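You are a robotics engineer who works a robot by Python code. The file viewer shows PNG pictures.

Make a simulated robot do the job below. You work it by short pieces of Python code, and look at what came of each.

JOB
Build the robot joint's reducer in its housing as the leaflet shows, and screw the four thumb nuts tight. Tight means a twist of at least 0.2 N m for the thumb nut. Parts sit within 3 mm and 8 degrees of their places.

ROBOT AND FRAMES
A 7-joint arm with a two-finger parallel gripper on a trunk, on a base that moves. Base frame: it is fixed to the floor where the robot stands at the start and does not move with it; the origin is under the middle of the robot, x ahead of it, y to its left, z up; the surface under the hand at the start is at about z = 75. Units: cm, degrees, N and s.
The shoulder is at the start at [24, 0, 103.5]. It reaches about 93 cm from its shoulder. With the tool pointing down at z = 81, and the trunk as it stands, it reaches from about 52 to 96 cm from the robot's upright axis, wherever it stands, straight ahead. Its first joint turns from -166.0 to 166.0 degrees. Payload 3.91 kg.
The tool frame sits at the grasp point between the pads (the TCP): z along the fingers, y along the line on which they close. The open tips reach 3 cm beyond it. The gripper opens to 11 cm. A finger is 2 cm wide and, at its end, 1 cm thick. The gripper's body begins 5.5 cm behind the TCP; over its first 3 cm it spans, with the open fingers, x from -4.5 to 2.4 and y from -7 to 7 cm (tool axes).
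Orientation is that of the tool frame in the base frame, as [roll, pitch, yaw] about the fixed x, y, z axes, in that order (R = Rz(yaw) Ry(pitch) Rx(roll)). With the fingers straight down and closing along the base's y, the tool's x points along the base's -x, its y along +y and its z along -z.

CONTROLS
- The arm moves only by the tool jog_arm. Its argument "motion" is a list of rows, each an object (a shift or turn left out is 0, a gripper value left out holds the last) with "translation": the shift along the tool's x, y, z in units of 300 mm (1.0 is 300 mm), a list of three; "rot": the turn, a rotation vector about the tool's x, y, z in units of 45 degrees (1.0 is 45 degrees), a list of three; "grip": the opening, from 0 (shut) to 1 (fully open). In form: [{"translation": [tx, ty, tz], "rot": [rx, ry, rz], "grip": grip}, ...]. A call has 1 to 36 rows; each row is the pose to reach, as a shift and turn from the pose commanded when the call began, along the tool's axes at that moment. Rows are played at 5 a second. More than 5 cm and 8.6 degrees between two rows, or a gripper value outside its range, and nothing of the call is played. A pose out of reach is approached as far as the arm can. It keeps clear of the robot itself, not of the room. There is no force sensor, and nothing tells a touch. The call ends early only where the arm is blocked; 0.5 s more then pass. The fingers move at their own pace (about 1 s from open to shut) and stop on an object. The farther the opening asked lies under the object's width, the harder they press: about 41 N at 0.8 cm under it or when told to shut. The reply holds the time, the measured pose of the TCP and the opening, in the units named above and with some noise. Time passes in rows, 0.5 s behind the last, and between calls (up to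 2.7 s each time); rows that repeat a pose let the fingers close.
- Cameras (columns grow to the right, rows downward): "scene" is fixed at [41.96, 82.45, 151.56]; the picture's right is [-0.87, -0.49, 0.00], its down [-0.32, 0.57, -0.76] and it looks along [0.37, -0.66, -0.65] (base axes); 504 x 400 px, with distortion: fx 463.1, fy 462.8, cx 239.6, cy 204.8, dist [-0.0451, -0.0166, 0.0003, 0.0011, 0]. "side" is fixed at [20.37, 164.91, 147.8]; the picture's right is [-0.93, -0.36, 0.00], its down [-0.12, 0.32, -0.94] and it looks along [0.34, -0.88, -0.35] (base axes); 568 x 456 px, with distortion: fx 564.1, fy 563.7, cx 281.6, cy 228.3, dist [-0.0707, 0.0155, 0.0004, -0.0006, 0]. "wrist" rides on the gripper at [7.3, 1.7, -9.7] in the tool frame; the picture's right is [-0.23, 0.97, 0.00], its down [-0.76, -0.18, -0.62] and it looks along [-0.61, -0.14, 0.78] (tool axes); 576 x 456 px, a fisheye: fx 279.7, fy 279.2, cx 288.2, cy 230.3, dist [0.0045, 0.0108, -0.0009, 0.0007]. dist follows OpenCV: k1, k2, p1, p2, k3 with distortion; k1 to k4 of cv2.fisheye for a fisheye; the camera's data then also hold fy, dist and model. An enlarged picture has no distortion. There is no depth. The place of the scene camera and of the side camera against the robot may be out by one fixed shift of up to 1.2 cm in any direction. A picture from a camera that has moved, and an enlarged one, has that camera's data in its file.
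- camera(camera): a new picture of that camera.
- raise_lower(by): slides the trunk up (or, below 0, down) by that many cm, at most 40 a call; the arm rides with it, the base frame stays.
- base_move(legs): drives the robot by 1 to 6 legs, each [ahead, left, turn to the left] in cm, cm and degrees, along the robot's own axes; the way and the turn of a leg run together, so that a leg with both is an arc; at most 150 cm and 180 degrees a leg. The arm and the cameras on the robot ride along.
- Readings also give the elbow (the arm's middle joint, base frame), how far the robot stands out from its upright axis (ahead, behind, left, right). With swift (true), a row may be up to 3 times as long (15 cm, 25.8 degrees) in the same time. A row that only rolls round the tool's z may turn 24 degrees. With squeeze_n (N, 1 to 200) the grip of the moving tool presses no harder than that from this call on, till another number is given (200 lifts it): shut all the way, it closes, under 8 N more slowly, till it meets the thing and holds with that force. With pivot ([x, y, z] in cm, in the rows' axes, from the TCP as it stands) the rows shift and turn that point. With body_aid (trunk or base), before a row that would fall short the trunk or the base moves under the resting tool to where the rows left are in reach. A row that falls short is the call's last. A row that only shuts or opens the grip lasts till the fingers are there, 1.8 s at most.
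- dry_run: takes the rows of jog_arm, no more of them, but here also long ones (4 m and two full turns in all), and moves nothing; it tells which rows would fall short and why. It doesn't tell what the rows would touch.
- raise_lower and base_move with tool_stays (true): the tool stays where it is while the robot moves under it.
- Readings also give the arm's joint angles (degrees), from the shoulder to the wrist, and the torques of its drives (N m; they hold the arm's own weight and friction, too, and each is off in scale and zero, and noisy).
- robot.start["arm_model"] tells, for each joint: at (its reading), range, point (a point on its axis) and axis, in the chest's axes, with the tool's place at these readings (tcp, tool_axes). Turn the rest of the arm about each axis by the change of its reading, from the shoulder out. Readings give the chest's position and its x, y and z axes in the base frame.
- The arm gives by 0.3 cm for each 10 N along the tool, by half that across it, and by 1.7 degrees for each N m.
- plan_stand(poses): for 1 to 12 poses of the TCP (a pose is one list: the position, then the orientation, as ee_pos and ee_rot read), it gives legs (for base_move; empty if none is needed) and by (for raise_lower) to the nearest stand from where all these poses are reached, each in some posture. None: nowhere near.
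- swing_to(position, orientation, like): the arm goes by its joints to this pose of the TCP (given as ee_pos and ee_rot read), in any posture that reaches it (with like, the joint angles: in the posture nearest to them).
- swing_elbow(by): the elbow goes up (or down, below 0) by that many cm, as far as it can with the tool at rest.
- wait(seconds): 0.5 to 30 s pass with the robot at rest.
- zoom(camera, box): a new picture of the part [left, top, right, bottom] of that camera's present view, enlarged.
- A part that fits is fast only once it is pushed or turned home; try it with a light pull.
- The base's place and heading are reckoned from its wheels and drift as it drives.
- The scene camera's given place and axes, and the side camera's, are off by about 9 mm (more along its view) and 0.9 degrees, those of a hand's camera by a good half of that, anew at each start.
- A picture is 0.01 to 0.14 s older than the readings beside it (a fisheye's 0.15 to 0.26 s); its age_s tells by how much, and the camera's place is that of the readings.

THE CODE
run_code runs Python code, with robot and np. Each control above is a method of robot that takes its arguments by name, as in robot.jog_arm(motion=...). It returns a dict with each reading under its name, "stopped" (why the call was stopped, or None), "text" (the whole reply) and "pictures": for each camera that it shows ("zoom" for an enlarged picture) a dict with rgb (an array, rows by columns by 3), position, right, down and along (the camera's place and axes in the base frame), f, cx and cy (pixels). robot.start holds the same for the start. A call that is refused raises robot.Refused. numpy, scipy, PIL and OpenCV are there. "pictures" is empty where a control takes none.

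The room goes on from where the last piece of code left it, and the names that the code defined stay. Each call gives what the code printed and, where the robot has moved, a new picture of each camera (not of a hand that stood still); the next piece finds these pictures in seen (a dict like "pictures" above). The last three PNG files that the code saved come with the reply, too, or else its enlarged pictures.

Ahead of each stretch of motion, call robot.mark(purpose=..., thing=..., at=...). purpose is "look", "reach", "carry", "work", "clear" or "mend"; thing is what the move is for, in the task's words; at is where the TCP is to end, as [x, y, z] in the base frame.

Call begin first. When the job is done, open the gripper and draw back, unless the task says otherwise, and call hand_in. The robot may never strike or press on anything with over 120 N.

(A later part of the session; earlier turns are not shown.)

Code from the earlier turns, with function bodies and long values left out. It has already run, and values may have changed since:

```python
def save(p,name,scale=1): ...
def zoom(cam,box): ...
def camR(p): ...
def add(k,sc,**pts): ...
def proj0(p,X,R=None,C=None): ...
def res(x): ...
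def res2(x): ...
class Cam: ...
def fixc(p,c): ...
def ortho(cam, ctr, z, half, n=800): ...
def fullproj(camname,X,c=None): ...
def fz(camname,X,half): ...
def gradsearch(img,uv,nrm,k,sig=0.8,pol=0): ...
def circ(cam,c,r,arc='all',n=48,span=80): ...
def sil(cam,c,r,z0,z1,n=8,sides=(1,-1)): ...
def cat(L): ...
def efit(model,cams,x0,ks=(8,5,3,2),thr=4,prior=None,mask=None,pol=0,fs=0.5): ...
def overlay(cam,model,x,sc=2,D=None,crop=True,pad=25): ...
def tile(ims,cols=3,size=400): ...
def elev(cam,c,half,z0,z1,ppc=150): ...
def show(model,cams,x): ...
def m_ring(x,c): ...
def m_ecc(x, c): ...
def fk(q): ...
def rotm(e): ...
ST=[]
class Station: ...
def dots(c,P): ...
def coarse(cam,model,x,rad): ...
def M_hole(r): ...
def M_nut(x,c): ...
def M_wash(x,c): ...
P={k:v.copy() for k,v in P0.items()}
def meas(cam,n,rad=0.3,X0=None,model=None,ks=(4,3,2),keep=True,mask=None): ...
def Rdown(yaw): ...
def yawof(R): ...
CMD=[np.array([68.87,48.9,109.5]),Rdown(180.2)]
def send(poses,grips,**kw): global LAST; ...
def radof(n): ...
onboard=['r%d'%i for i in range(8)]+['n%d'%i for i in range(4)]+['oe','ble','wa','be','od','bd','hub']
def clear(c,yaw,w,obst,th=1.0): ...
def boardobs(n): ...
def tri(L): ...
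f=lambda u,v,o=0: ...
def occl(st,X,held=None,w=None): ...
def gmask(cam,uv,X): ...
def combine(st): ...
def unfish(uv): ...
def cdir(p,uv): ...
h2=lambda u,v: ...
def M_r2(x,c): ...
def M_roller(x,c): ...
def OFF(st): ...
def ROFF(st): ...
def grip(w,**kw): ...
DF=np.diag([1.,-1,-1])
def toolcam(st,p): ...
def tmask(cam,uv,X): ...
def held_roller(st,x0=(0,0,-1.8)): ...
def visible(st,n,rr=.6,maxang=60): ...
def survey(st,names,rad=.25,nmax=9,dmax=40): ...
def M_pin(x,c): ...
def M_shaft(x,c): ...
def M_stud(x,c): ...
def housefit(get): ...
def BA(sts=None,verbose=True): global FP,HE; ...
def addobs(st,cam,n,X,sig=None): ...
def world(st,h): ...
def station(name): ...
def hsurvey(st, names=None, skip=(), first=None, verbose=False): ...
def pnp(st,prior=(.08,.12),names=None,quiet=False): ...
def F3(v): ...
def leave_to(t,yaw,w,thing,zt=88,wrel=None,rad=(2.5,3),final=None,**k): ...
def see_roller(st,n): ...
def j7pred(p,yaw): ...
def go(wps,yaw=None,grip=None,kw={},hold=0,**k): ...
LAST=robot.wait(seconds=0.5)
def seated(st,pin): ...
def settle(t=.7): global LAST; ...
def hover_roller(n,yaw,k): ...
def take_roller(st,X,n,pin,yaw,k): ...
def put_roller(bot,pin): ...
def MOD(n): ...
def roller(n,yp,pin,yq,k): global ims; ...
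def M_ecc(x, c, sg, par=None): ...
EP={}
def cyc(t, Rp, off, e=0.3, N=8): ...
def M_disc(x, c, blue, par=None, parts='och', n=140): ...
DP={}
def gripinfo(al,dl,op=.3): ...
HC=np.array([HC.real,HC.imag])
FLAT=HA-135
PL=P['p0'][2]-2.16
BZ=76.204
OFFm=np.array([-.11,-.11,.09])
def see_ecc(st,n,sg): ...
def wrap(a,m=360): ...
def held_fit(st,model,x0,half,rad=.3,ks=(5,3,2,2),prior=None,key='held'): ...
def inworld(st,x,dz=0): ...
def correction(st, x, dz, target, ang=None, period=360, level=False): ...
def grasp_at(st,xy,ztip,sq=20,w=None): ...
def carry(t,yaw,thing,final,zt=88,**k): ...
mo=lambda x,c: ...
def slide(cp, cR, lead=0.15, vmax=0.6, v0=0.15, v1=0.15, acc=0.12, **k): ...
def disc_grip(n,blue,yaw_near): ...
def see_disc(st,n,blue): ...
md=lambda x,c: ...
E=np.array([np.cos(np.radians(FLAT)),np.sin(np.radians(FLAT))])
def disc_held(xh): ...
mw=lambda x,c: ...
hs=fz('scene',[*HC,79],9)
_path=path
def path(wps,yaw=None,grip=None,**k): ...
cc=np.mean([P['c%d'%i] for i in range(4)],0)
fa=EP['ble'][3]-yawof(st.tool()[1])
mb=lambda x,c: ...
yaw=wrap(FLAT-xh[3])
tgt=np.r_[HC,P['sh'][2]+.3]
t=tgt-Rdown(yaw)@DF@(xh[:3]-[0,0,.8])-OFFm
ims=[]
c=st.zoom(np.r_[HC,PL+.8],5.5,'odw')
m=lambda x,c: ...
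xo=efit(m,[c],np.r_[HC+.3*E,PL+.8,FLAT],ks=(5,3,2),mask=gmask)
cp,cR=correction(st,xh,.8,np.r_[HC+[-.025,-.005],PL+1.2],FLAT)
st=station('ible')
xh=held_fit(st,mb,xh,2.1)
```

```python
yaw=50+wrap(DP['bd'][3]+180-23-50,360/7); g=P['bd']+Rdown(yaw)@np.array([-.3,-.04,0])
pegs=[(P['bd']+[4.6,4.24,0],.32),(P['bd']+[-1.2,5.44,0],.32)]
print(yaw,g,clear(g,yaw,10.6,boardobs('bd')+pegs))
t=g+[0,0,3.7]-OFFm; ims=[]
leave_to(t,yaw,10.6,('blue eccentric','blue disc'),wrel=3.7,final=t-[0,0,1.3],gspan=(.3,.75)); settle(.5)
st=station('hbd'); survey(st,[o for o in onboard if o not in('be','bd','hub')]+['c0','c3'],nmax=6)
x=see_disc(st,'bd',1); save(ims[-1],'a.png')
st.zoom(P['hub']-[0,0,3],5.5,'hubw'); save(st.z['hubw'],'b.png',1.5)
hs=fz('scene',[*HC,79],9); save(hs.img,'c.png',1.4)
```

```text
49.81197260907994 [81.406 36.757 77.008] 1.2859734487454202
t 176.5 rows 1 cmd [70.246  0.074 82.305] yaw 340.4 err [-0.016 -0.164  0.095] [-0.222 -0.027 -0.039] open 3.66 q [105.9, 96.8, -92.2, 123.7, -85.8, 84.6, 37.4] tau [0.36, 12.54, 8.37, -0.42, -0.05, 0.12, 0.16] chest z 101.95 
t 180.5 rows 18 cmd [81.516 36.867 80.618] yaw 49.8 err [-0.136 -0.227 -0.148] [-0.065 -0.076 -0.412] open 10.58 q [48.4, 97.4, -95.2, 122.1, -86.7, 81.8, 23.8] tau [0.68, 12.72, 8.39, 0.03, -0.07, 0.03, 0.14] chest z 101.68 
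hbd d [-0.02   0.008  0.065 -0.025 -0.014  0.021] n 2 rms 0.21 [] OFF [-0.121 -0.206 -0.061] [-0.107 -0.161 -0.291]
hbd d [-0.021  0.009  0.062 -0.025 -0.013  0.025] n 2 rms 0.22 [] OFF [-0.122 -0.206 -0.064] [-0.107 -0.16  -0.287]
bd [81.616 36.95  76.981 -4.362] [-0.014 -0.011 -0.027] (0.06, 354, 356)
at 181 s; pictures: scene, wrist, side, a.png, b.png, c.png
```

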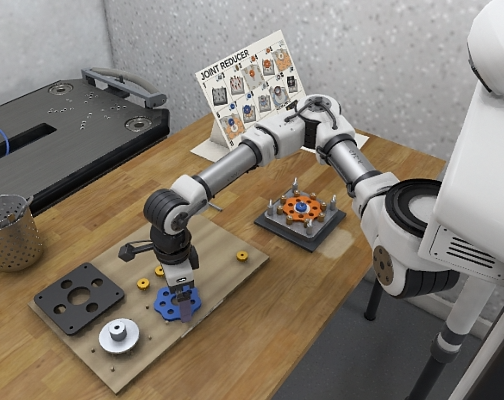

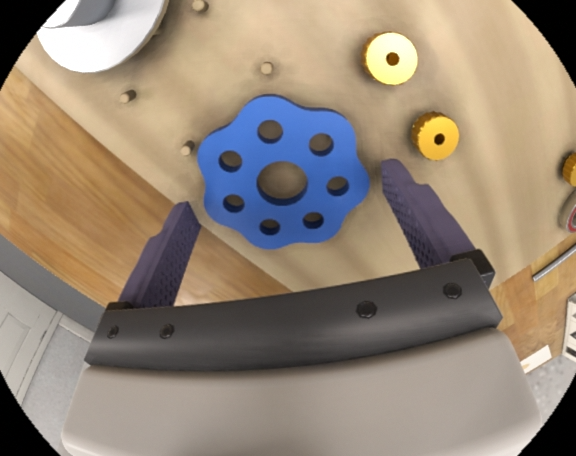

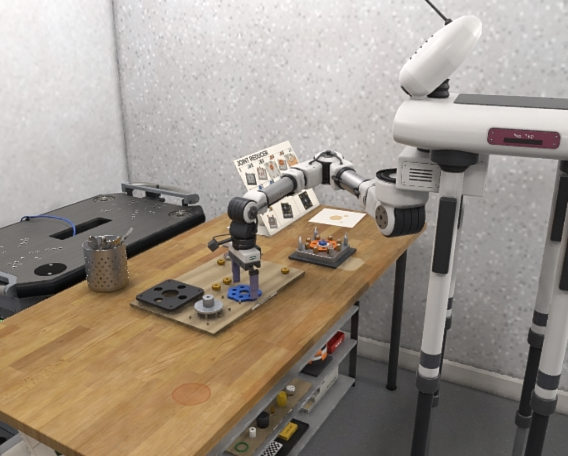

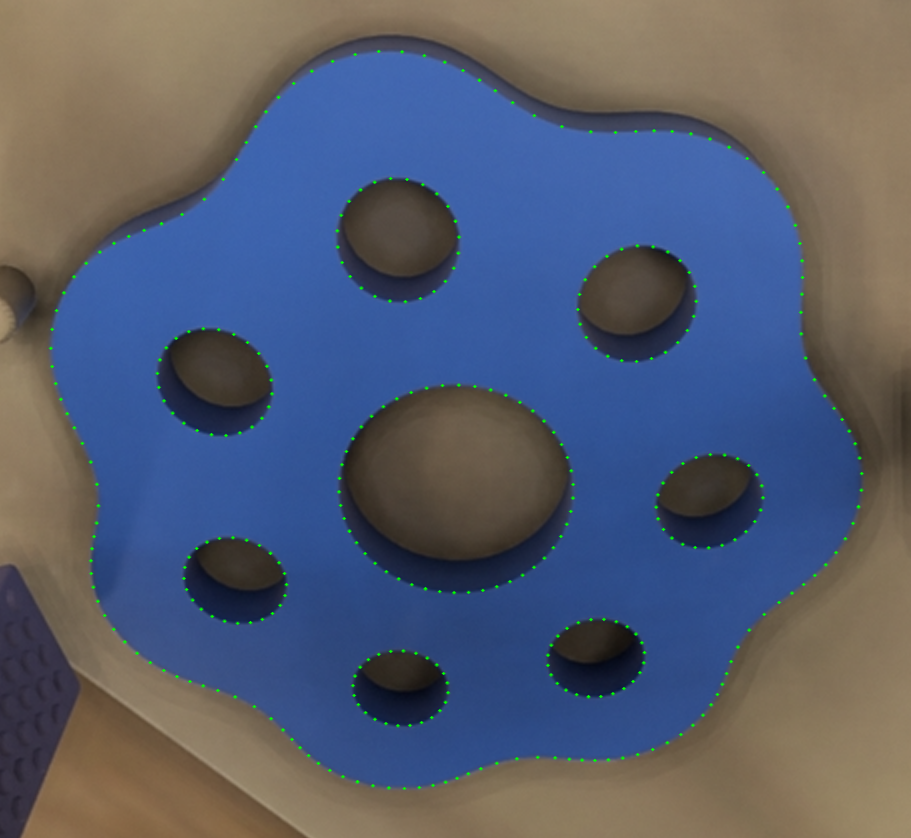

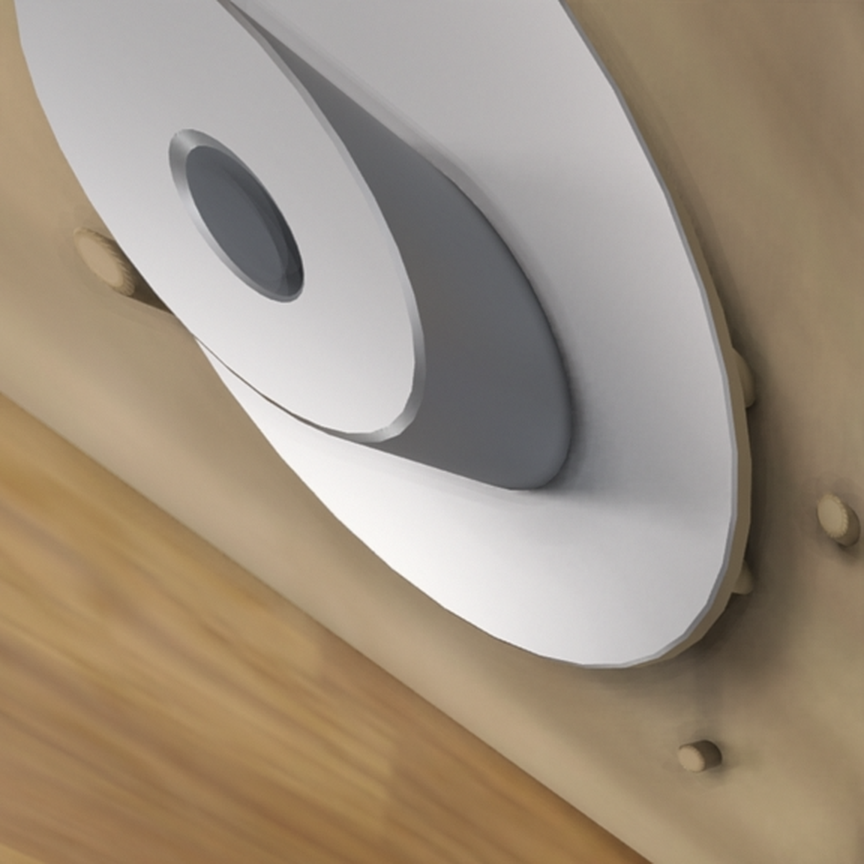

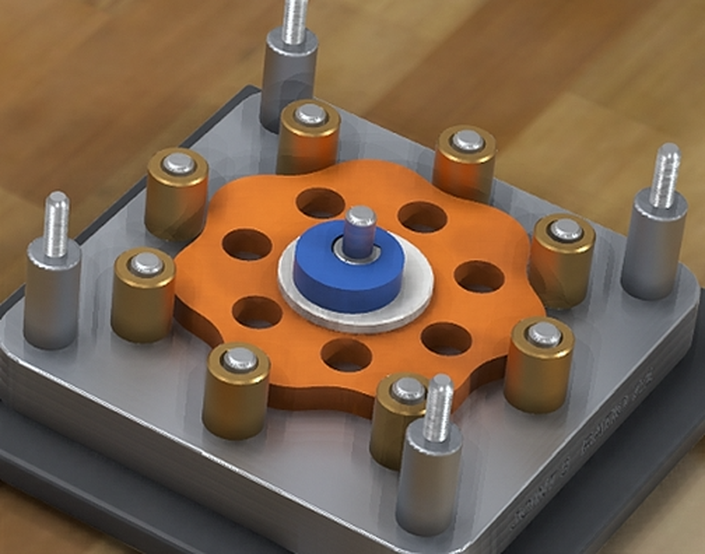

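```python
ims=[]; cs=[fz('scene',np.r_[HC,80],3),fz('side',np.r_[HC,80],3)]
m=lambda x,c:circ(c,x[:3],1.396,(-150,150)); xe=efit(m,cs,np.r_[HC-.3*E,PL+2.0],ks=(5,3,2)); print('blue ecc from fixed cameras',xe-np.r_[HC-.3*E,PL+2.0],efit.q)
for c in cs: print(meas(c,'sh',0,keep=False)-P['sh'])
grasp_at(st,x[:3]+Rdown(yaw)@np.array([-.3,-.04,0]),BZ+.13,sq=25); onboard.remove('bd')
st=station('g'); ST.remove(st); md=lambda x,c:M_disc(x,c,1)
xh=held_fit(st,md,[.3,-.04,-2.35,-157],6); assert 9.3<LAST['opening']<9.9 and efit.q[1]>200
yaw=wrap(FLAT-xh[3]); tgt=np.r_[HC-.3*E,P['p0'][2]+.2]; t=tgt-Rdown(yaw)@DF@(xh[:3]-[0,0,.8])-OFFm; print(yaw)
carry(t,yaw,'blue disc',t-[0,0,1.15],zt=87.5)
st=station('obd'); xh=held_fit(st,md,xh,6); st.held=disc_held(xh); hsurvey(st,skip=['sh']); cp,cR=correction(st,xh,.8,tgt,FLAT)
c=st.zoom(np.r_[HC,PL+2],1.9,'ecc'); save(overlay(c,lambda x,c:M_ecc(x,c,-1),np.r_[HC,PL+2,FLAT],crop=False),'b.png',.8)
```

```text
blue ecc from fixed cameras [ 0.005 -0.025 -0.015] (0.12, 79, 80)
[-0.016 -0.072  0.   ]
[ 0.006 -0.141  0.   ]
down [-0.002  0.085 -1.221]
t 183.0 rows 5 cmd [81.514 36.952 79.398] yaw 49.8 err [-0.054 -0.032  0.082] [ 0.012 -0.141  0.188] open 9.58 q [47.9, 96.6, -96.6, 121.9, -88.0, 81.0, 23.6] tau [0.47, 12.47, 8.46, -0.02, -0.06, 0.1, 0.17] chest z 101.68 
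held [   0.201   -0.029   -2.421 -157.294] (0.08, 342, 356)
58.560978515456895
t 186.6 rows 16 cmd [70.138 -0.075 83.461] yaw 58.6 err [-0.238 -0.195 -0.051] [-0.223  0.019 -0.061] open 9.58 q [106.3, 92.4, -87.6, 123.6, -86.8, 90.7, -41.0] tau [0.18, 12.6, 8.69, 0.23, -0.06, 0.07, 0.21] chest z 101.67 
held [   0.202   -0.028   -2.42  -157.285] (0.09, 329, 356)
obd d [ 0.047 -0.032  0.015  0.03  -0.015  0.007] n 5 rms 0.12 [] OFF [-0.029 -0.107  0.011] [-0.108 -0.07  -0.022]
off target [ 0.086 -0.002 -0.079] angle -0.01 tilt [ 0.07  -0.108]
at 187 s; pictures: scene, wrist, side, b.png
```

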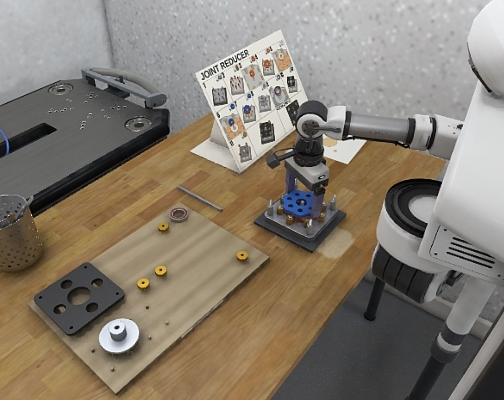

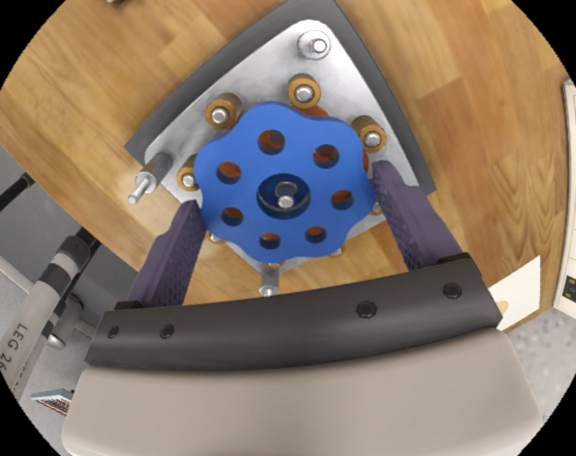

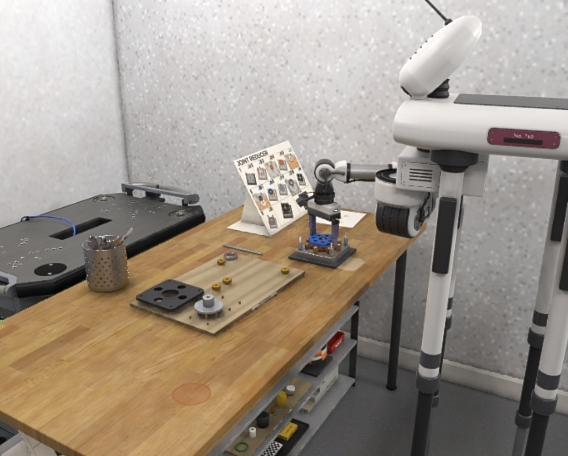

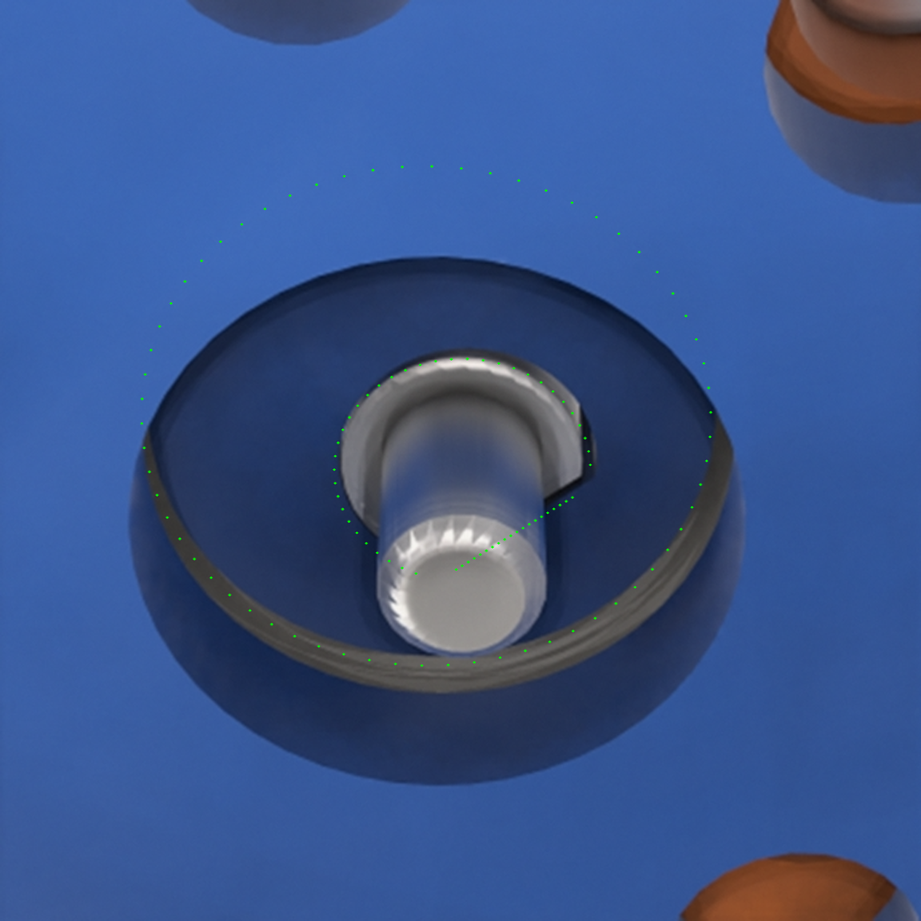

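```python
m=lambda y,c:cat([circ(c,y[:3],1.396,(92,268),n=160),circ(c,[y[0]+.299*E[0],y[1]+.299*E[1],y[2]],.6355,(-75,60),n=60)])
y=efit(m,[c],np.r_[HC-.3*E+[.05,.02],PL+2],ks=(3,2,2),prior=[1,1,.01]); print('eccentric centre off',y-np.r_[HC-.3*E,PL+2],efit.q); save(overlay(c,m,y,crop=False,sc=1),'a.png')
EC=y.copy(); tgt=np.r_[EC[:2]-.3*(EC[:2]-HC+.3*E),EC[2]+.12]; cp,cR=correction(st,xh,.8,tgt,FLAT-.05); send([(cp,cR)],[None]); settle(.5)
st=station('obd2'); xh=held_fit(st,md,xh,6); st.held=disc_held(xh); hsurvey(st,skip=['sh']); correction(st,xh,.8,EC,FLAT)
c=st.zoom(np.r_[HC,PL+2],1.9,'ecc'); save(c.img,'b.png'); print(LAST['joint torques'])
```

```text
eccentric centre off [ 0.045  0.006 -0.035] (0.15, 89, 100)
off target [ 0.054 -0.006  0.195] angle 0.04 tilt [ 0.07  -0.108]
t 187.7 rows 1 cmd [70.083 -0.069 83.266] yaw 58.5 err [-0.163 -0.121  0.044] [-0.223  0.019 -0.024] open 9.58 q [106.5, 92.3, -87.8, 123.7, -87.0, 90.5, -41.1] tau [0.53, 12.15, 8.74, 0.44, -0.08, 0.04, 0.09] chest z 101.66 
held [   0.2     -0.027   -2.42  -157.287] (0.11, 329, 356)
obd2 d [ 0.032 -0.01   0.003  0.037 -0.024  0.013] n 5 rms 0.27 [] OFF [-0.061 -0.165 -0.008] [-0.099 -0.047  0.011]
off target [-0.049 -0.06   0.101] angle -0.02 tilt [ 0.047 -0.099]
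[0.1, 12.58, 8.84, 0.13, -0.04, 0.1, 0.15]
at 188 s; pictures: scene, wrist, side, a.png, b.png
```

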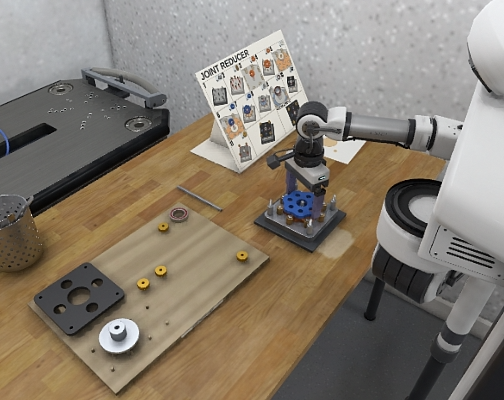

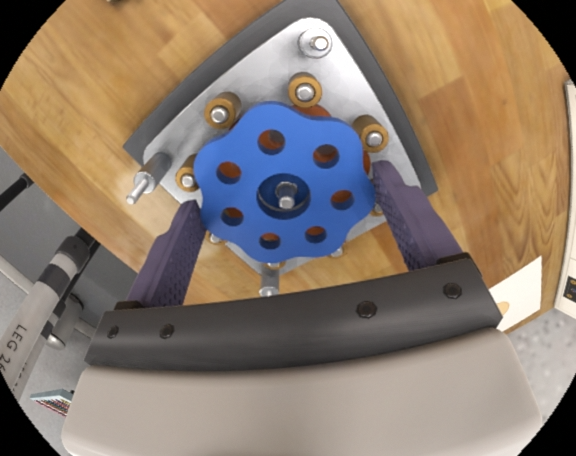

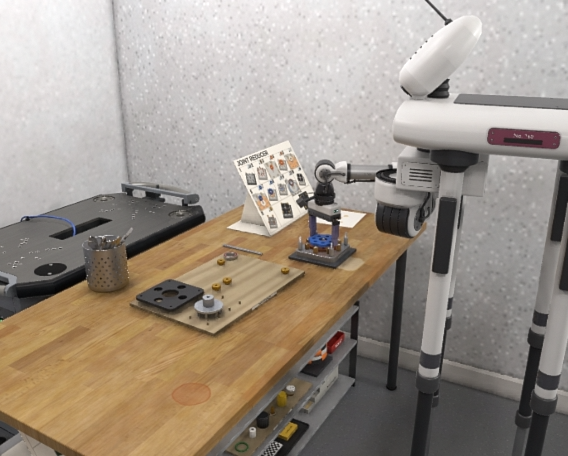

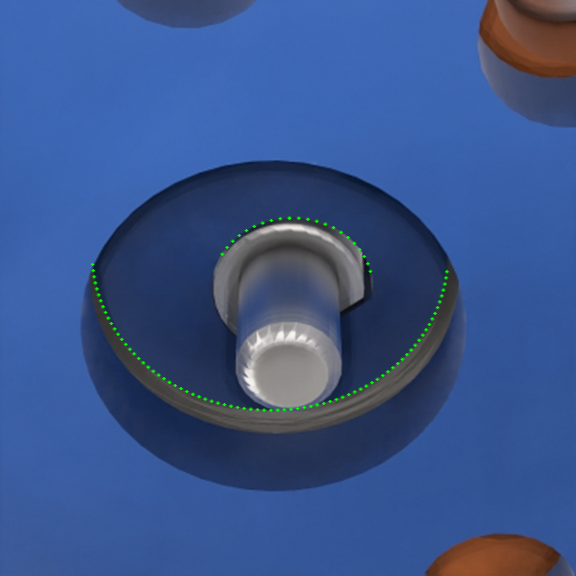

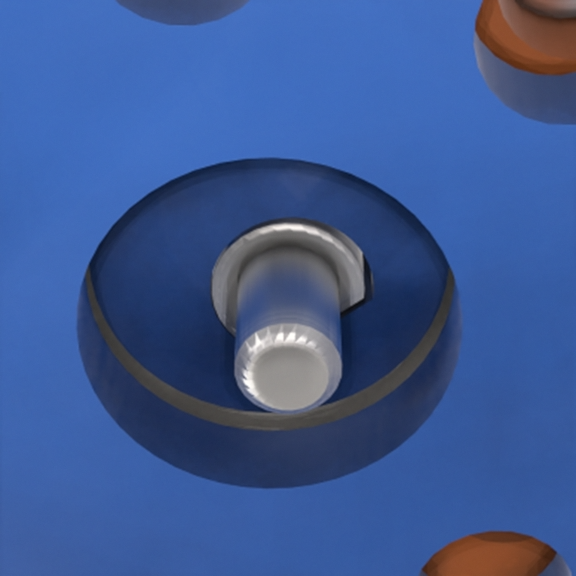

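```python
send([(CMD[0]+[.03,.035,-.02],CMD[1])],[None]); settle(.5)
st=station('obd3'); xh=held_fit(st,md,xh,6); st.held=disc_held(xh); hsurvey(st,skip=['sh']); correction(st,xh,.8,EC,FLAT)
c=st.zoom(np.r_[HC,PL+2],1.9,'ecc'); save(c.img,'b.png'); print(LAST['joint torques'])
```

```text
t 188.5 rows 1 cmd [70.113 -0.034 83.246] yaw 58.5 err [-0.193 -0.156  0.074] [-0.223  0.019 -0.024] open 9.58 q [106.5, 92.3, -87.8, 123.7, -87.0, 90.6, -41.1] tau [0.35, 12.41, 8.53, -0.05, -0.03, 0.11, 0.14] chest z 101.67 
held [   0.2     -0.029   -2.42  -157.285] (0.1, 328, 356)
obd3 d [ 0.029 -0.002  0.004  0.04  -0.019  0.01 ] n 5 rms 0.28 [] OFF [-0.089 -0.203  0.013] [-0.099 -0.042  0.006]
off target [-0.046 -0.064  0.102] angle -0.02 tilt [ 0.042 -0.099]
[-0.01, 12.61, 8.32, 0.0, -0.05, 0.12, 0.17]
at 189 s; pictures: scene, wrist, side, b.png
```

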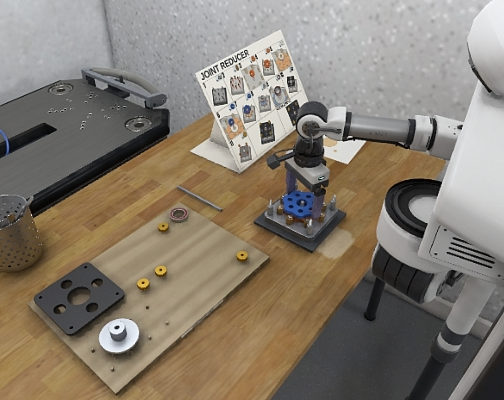

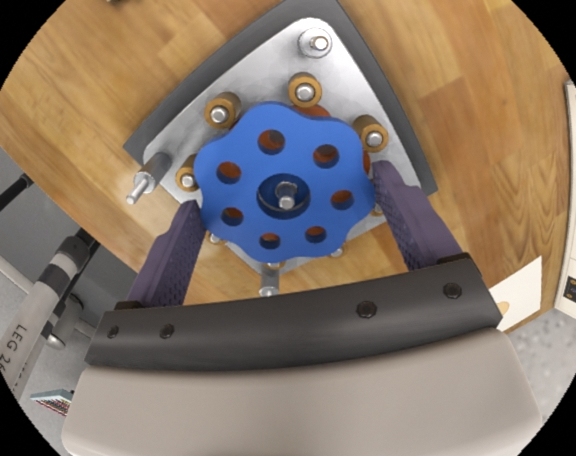

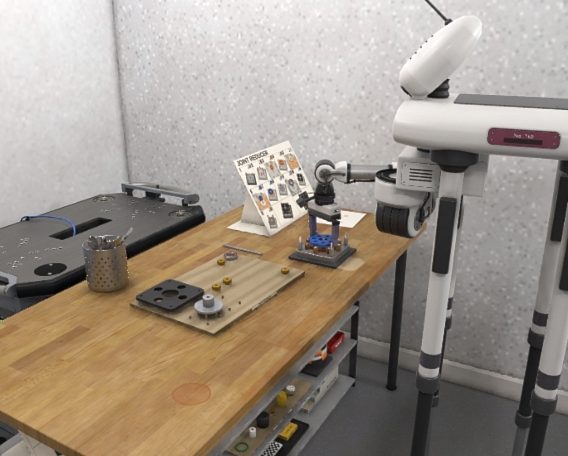

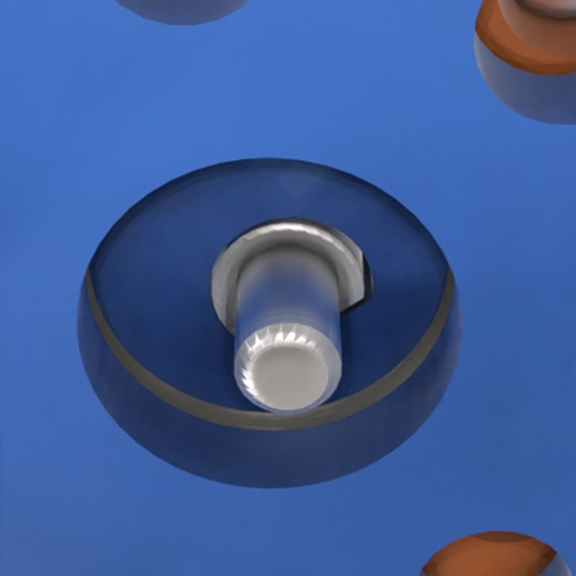

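```python
c0_=CMD[0].copy()
send([(c0_+[.03,.015,-.06],CMD[1]),(c0_+[.03,.015,-.14],CMD[1]),(c0_+[.02,.0,-.24],CMD[1]),(c0_+[.015,-.01,-.34],CMD[1])],[None]*4); settle(.5)
st=station('obd4'); xh=held_fit(st,md,xh,6); st.held=disc_held(xh); hsurvey(st,skip=['sh']); correction(st,xh,.8,EC,FLAT)
c=st.zoom(np.r_[HC,PL+2],1.9,'ecc'); save(c.img,'b.png'); print(LAST['joint torques'])
```

```text
t 190.3 rows 4 cmd [70.128 -0.044 82.906] yaw 58.5 err [-0.168 -0.276  0.354] [-0.138 -0.033 -0.024] open 9.58 q [106.4, 92.2, -88.0, 123.6, -87.1, 90.4, -41.1] tau [1.1, 11.5, 6.81, 0.23, -0.17, 0.32, 0.07] chest z 101.68 
held [   0.202   -0.029   -2.42  -157.287] (0.1, 328, 356)
obd4 d [ 0.083  0.06  -0.064  0.03   0.011  0.039] n 6 rms 0.18 [] OFF [-0.073 -0.16   0.225] [-0.022 -0.096 -0.002]
off target [-0.011 -0.025 -0.025] angle -0.03 tilt [ 0.096 -0.022]
[0.66, 12.05, 6.29, 0.06, -0.18, 0.35, 0.11]
at 191 s; pictures: scene, wrist, side, b.png
```

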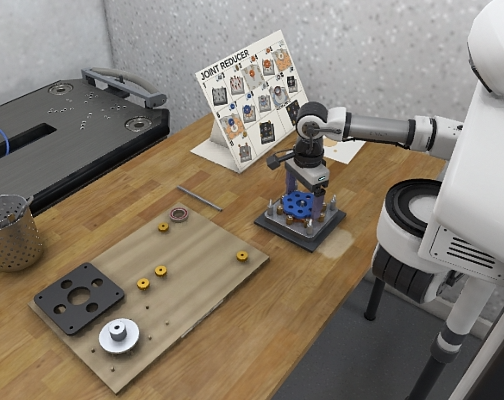

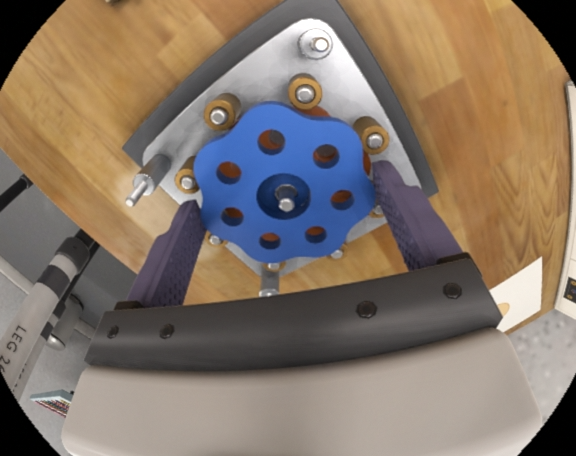

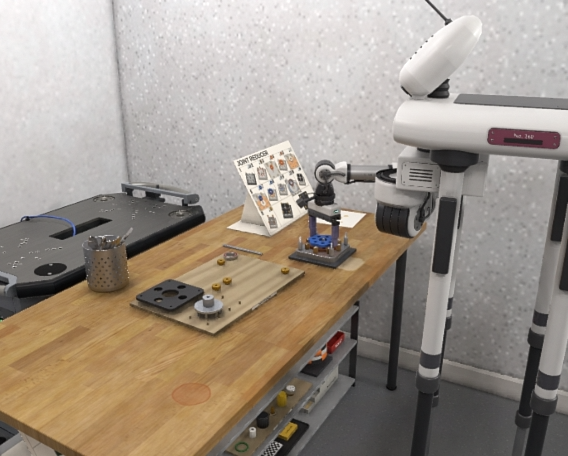

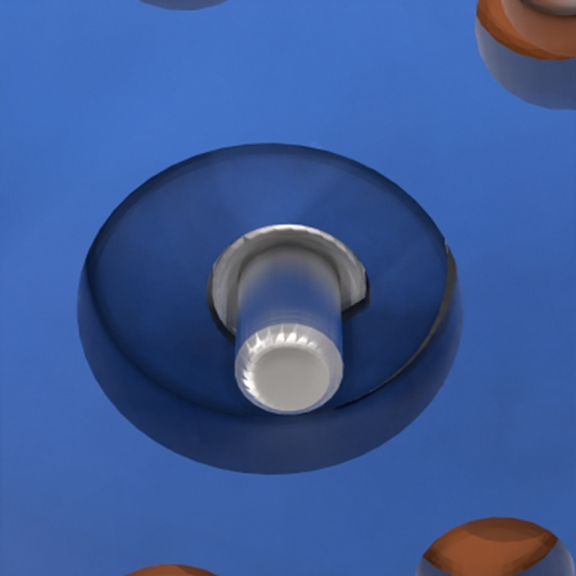

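```python
c=st.zoom(np.r_[HC-.3*E,PL+2.2],1.6,'ecc',minh=30)
im=(np.clip(c.img/255.,0,1)**.6*255).astype(np.uint8); save(im,'a.png',1.8)
save(np.hstack([fz('side',np.r_[HC,80.2],4).img,np.vstack([fz('scene',np.r_[HC,80.2],5).img,np.zeros((57,504,3),np.uint8)])[:453]]),'b.png',1.5)
save(st.zoom(np.r_[HC,80.5],7.5).img,'c.png',1.8)
```

```text
at 191 s; pictures: a.png, b.png, c.png
```

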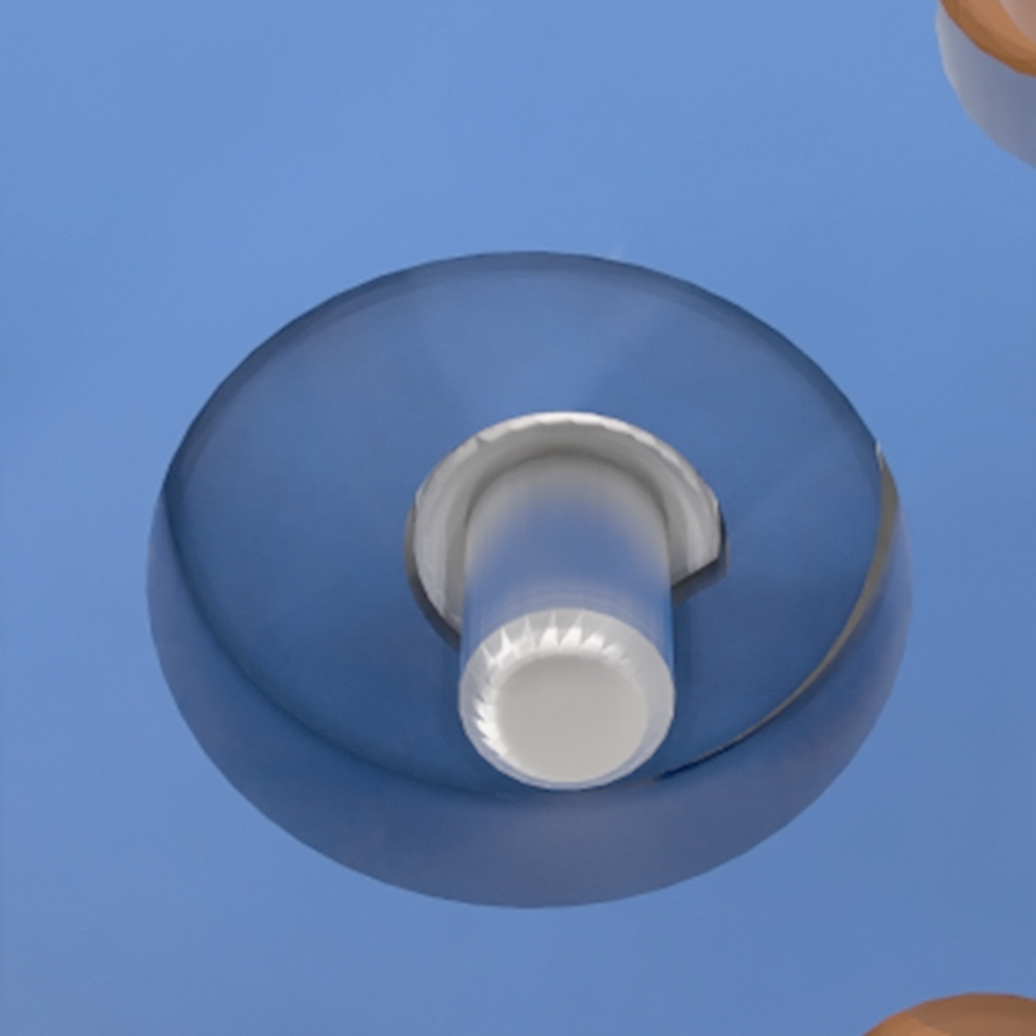

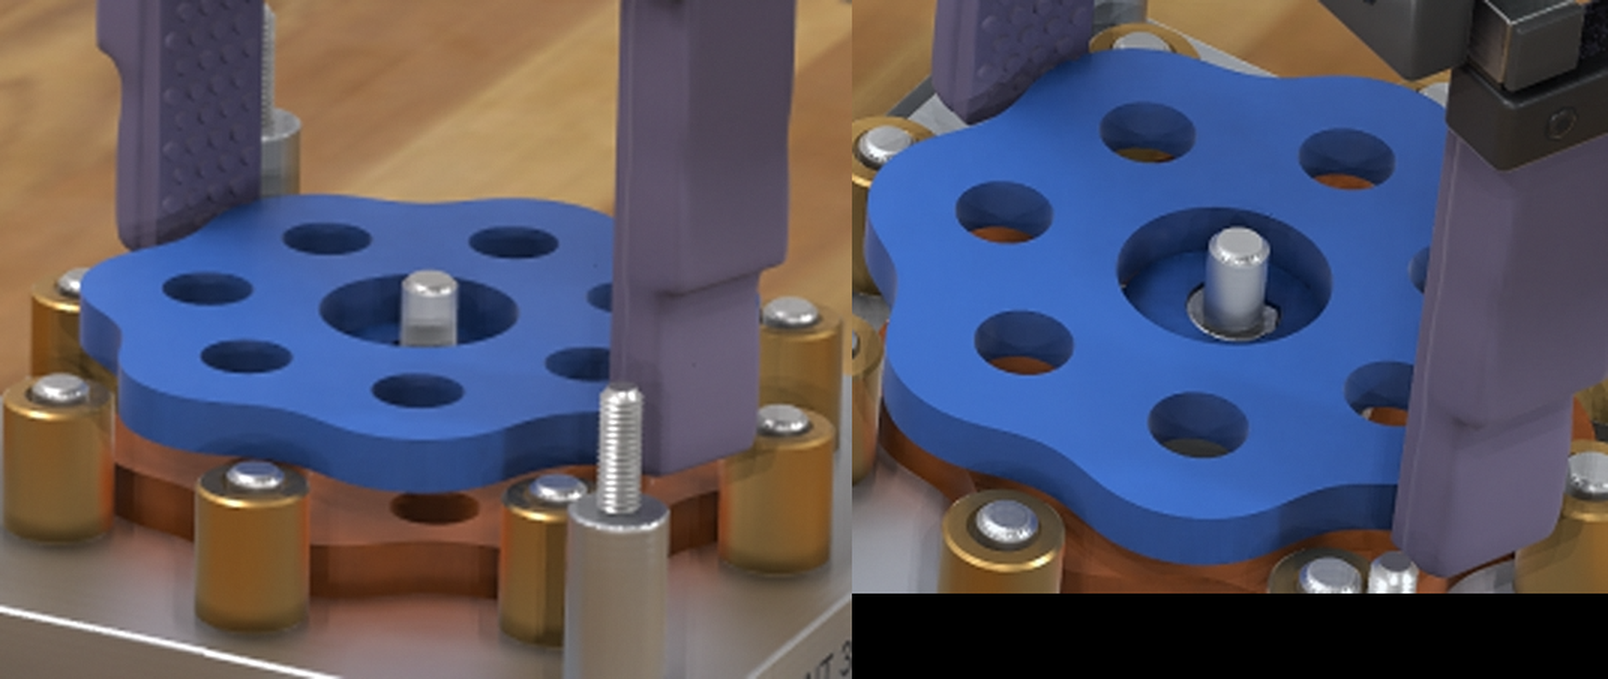

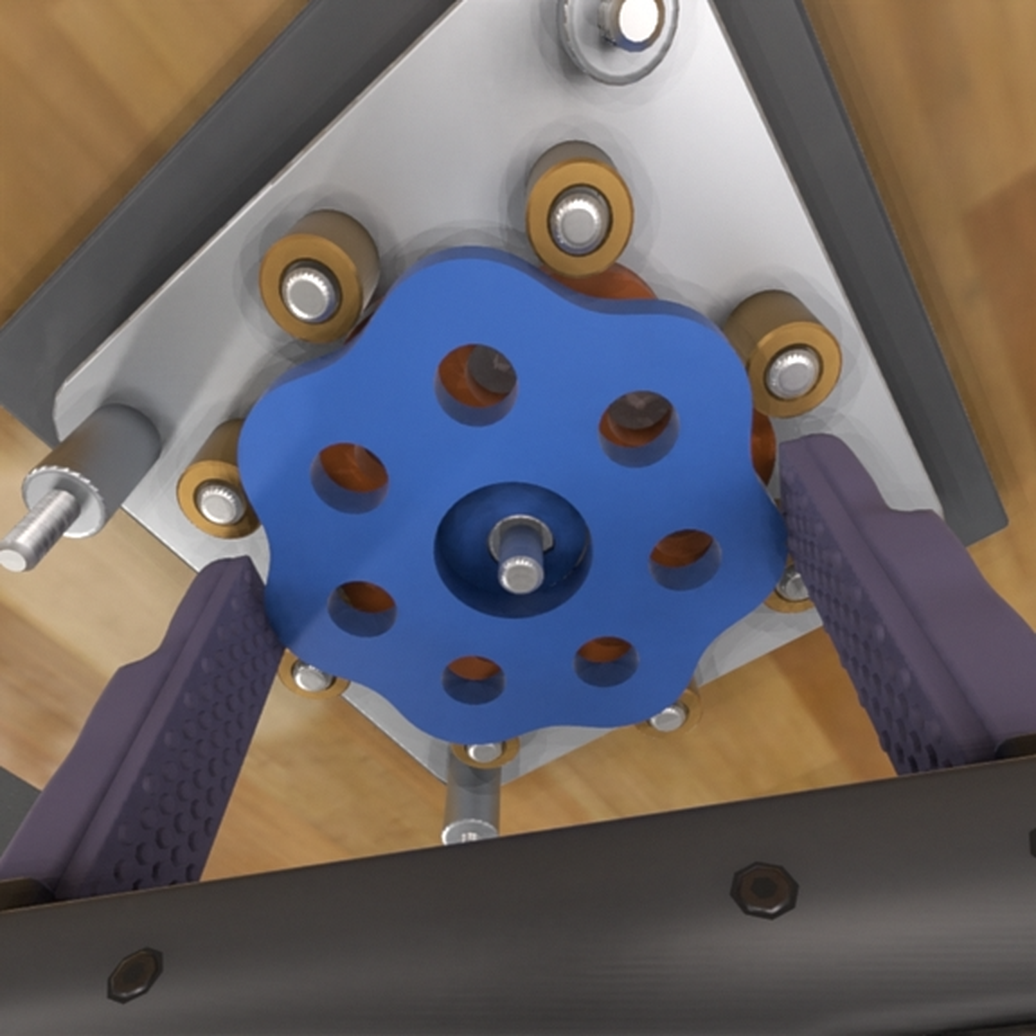

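```python
c0_=CMD[0].copy()
send([(c0_+[-.03,.005,.1],CMD[1]),(c0_+[-.06,.005,.08],CMD[1]),(c0_+[-.075,0,.02],CMD[1]),(c0_+[-.075,0,-.05],CMD[1])],[None]*4); settle(.5)
st=station('obd5'); xh=held_fit(st,md,xh,6); st.held=disc_held(xh); hsurvey(st,skip=['sh']); correction(st,xh,.8,np.r_[HC-.3*E,EC[2]],FLAT)
c=st.zoom(np.r_[HC-.3*E,PL+2.2],1.6,'ecc',minh=30); save((np.clip(c.img/255.,0,1)**.6*255).astype(np.uint8),'a.png',1.2); print(LAST['joint torques'])
```

```text
t 191.6 rows 4 cmd [70.053 -0.044 82.856] yaw 58.5 err [-0.113 -0.126  0.144] [-0.19  -0.118 -0.024] open 9.58 q [106.6, 92.0, -88.2, 123.9, -87.4, 90.3, -41.0] tau [-0.16, 12.75, 8.4, -0.02, 0.09, 0.25, 0.18] chest z 101.65 
held [   0.2     -0.027   -2.42  -157.281] (0.11, 329, 356)
obd5 d [-0.018  0.029 -0.014  0.08   0.019  0.022] n 7 rms 0.24 [] OFF [-0.099 -0.13   0.075] [-0.083 -0.074  0.01 ]
off target [-0.071  0.006 -0.225] angle -0.01 tilt [ 0.074 -0.083]
[0.23, 12.9, 8.69, 0.08, -0.01, 0.11, 0.14]
at 192 s; pictures: scene, wrist, side, a.png
```

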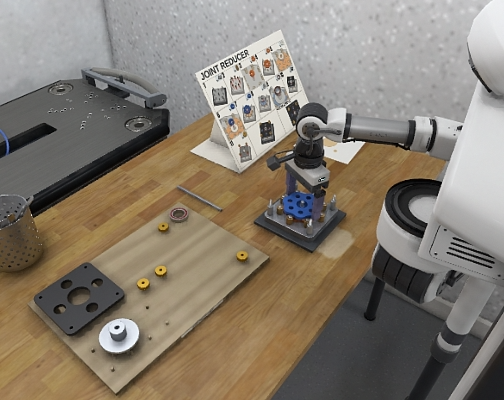

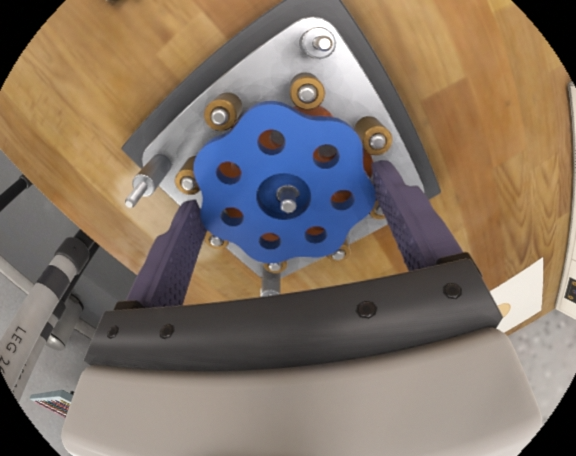

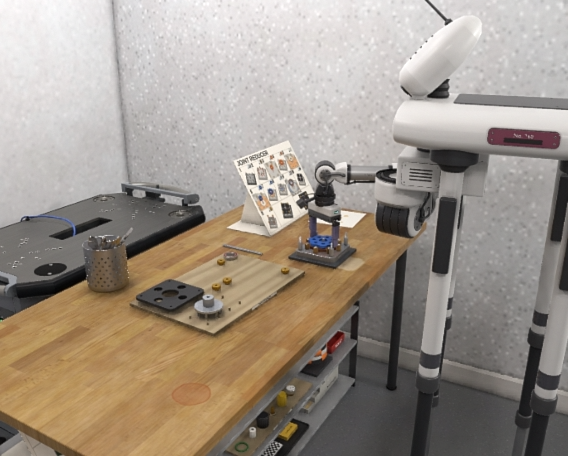

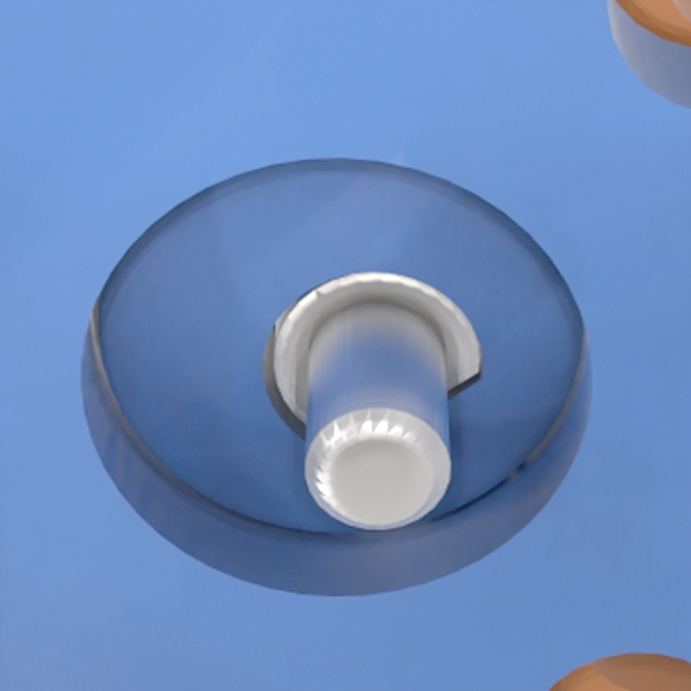

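```python
c0_=CMD[0].copy()
send([(c0_+[.01,0,-.12],CMD[1]),(c0_+[.025,-.005,-.28],CMD[1]),(c0_+[.04,-.01,-.44],CMD[1]),(c0_+[.05,-.015,-.56],CMD[1])],[None]*4); settle(.5)
ims=[]; st=station('ibd'); xh=held_fit(st,md,xh,6); st.held=disc_held(xh); hsurvey(st); correction(st,xh,.8,np.r_[HC-.3*E,EC[2]-.8],FLAT)
c=st.zoom(np.r_[HC-.3*E,PL+2.],1.9,'ecc',minh=30); save((np.clip(c.img/255.,0,1)**.6*255).astype(np.uint8),'a.png'); print(LAST['joint torques'])
ch=[fz('side',P['hub']-[0,0,3.3],4.2),fz('scene',P['hub']-[0,0,3],5)]; save(np.hstack([ch[0].img[:396],ch[1].img]),'b.png',1.6)
```

```text
t 193.2 rows 4 cmd [70.103 -0.059 82.296] yaw 58.5 err [-0.113 -0.171  0.174] [-0.223  0.019 -0.024] open 9.58 q [106.4, 91.7, -89.0, 123.8, -88.1, 89.9, -40.9] tau [0.2, 12.44, 8.31, 0.48, -0.08, 0.05, 0.16] chest z 101.67 
held [   0.201   -0.029   -2.42  -157.282] (0.13, 328, 356)
ibd d [ 0.022  0.073 -0.064  0.067 -0.026 -0.031] n 10 rms 0.19 [] OFF [-0.022 -0.108  0.053] [-0.085 -0.079  0.003]
off target [ 0.059  0.013 -0.007] angle -0.02 tilt [ 0.079 -0.085]
[0.1, 12.53, 8.42, 0.27, 0.02, 0.1, 0.14]
at 194 s; pictures: scene, wrist, side, a.png, b.png
```

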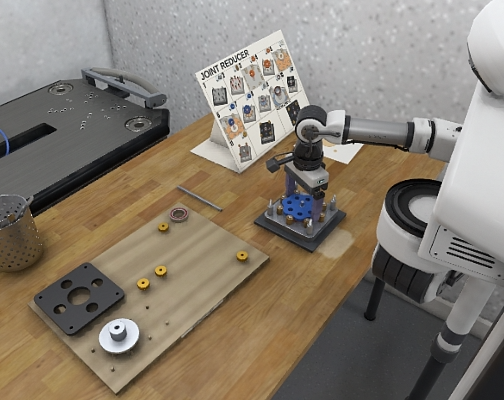

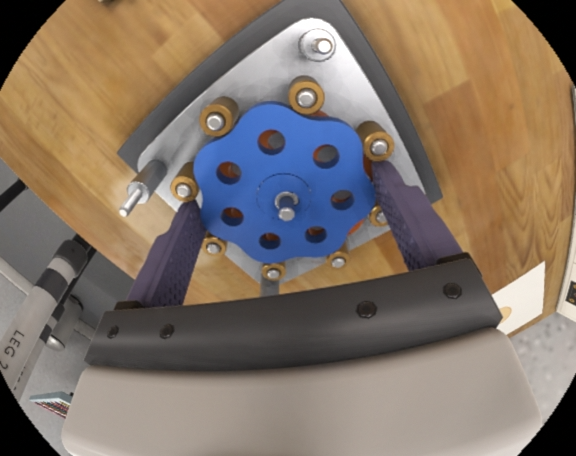

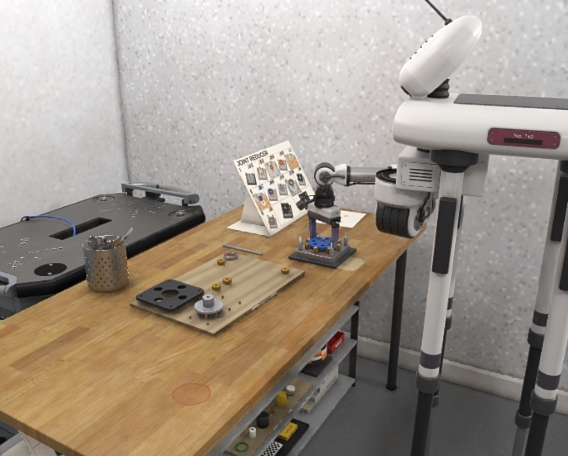

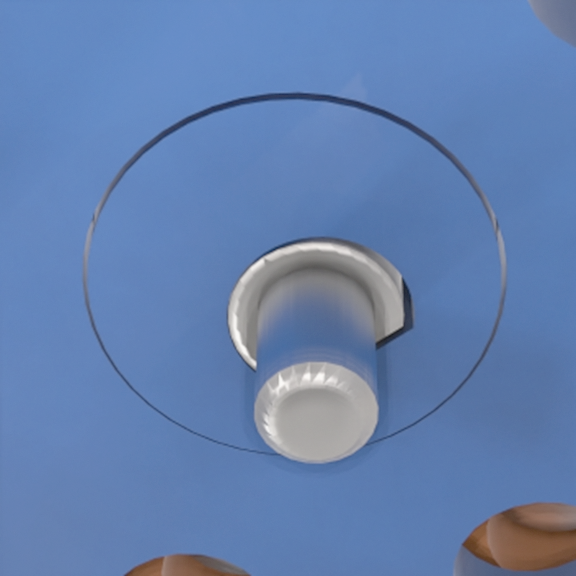

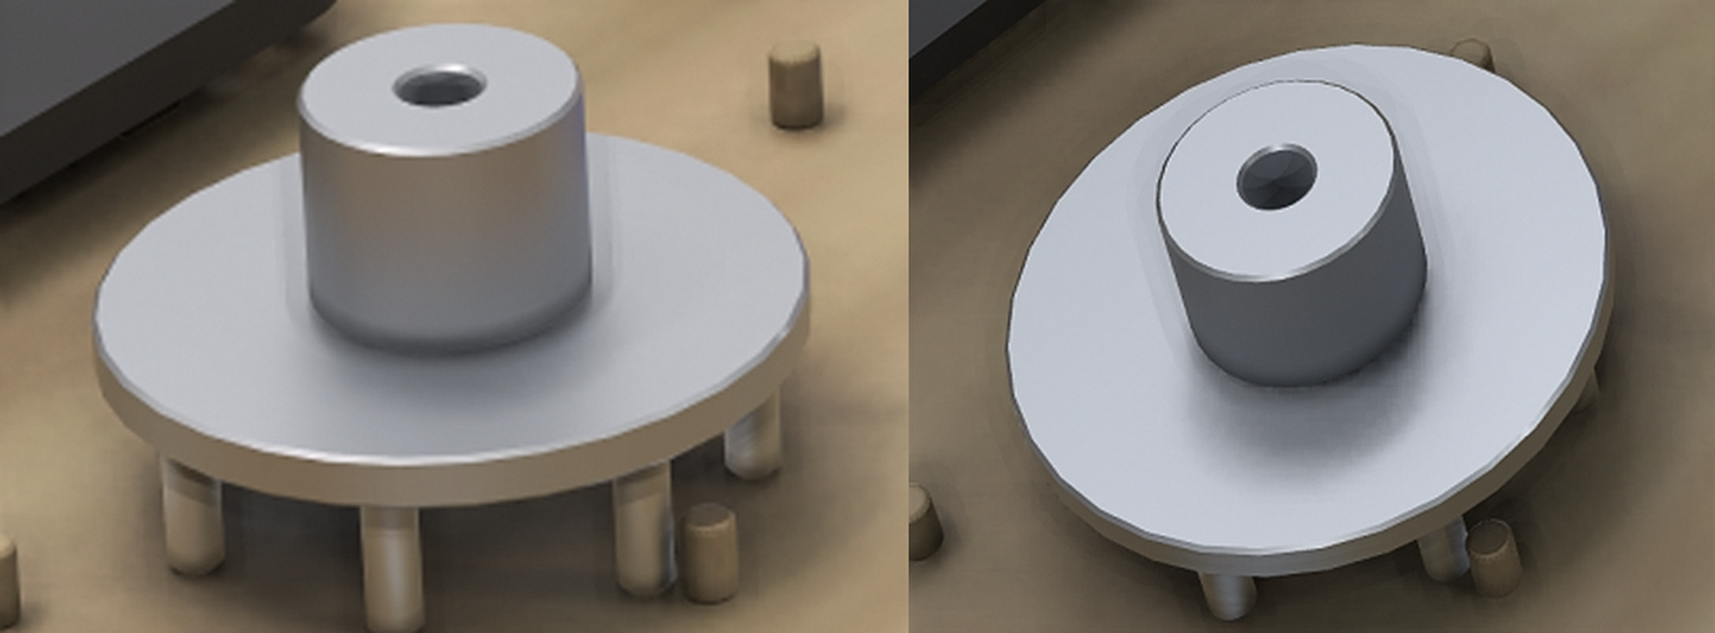

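```python
send([(CMD[0]+[-.03,-.055,0],CMD[1])],[None]); settle(.5)
ims=[]; st=station('ibd2'); xh=held_fit(st,md,xh,6); st.held=disc_held(xh); hsurvey(st); correction(st,xh,.8,np.r_[HC-.3*E,EC[2]-.8],FLAT); print(LAST['joint torques'])
ims=[]
def M_hubfull(x,c):
    # x,y,ztop,ang, r hole, r boss flat, r boss, depth of flange top, r flange flat, r pin circle, r pin
    p=np.array(x[:3]); L=[circ(c,p,x[4],n=32),circ(c,p,x[5]),sil(c,p,x[6],p[2]-1.9,p[2]-.3),circ(c,p-[0,0,x[7]],x[8],(-135,135),n=100)]
    for k in PINVIS[id(c)]:
        a=np.radians(x[3]+k*360/7); L.append(sil(c,p+x[9]*np.array([np.cos(a),np.sin(a),0]),x[10],BZ+.25,BZ+PINVIS[id(c)][k],n=8))
    return cat(L)
a0=None
pp=ch[0].hit([393/1.6,622/1.6],BZ+.05); a0=np.degrees(np.arctan2(pp[1]-P['hub'][1],pp[0]-P['hub'][0])); print(pp,np.linalg.norm(pp[:2]-P['hub'][:2]),a0)
PINVIS={id(ch[0]):{0:1.2,1:1.2,-1:1.1,2:.7},id(ch[1]):{0:.55}}
xb=efit(M_hubfull,ch,[*P['hub'],a0,.5,1.44,1.5,2.45,3.72,3.1,.3],ks=(5,3,2)); print(xb,efit.q)
save(np.hstack([overlay(c,M_hubfull,xb,crop=False)[:790] for c in ch]),'a.png',.8)
```

```text
t 194.2 rows 1 cmd [70.073 -0.114 82.296] yaw 58.5 err [-0.123 -0.126  0.084] [-0.138 -0.033 -0.024] open 9.58 q [106.5, 91.7, -89.0, 123.8, -88.1, 89.9, -41.0] tau [0.68, 12.28, 8.23, 0.25, -0.09, 0.11, 0.09] chest z 101.67 
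held [   0.199   -0.028   -2.42  -157.283] (0.13, 319, 356)
ibd2 d [ 0.048 -0.033 -0.025  0.08  -0.006 -0.014] n 10 rms 0.19 [] OFF [-0.079 -0.104  0.051] [-0.068 -0.075  0.005]
off target [-0.03  -0.038 -0.008] angle -0.02 tilt [ 0.075 -0.068]
[0.14, 12.66, 8.35, 0.06, -0.03, 0.14, 0.12]
[84.954 53.042 76.254] 3.033230842726461 104.66576364833364
[ 85.711  50.115  80.992 105.233   0.494   1.432   1.495   2.396   3.721   3.097   0.299] (0.22, 400, 422)
at 195 s; pictures: scene, wrist, side, a.png
```

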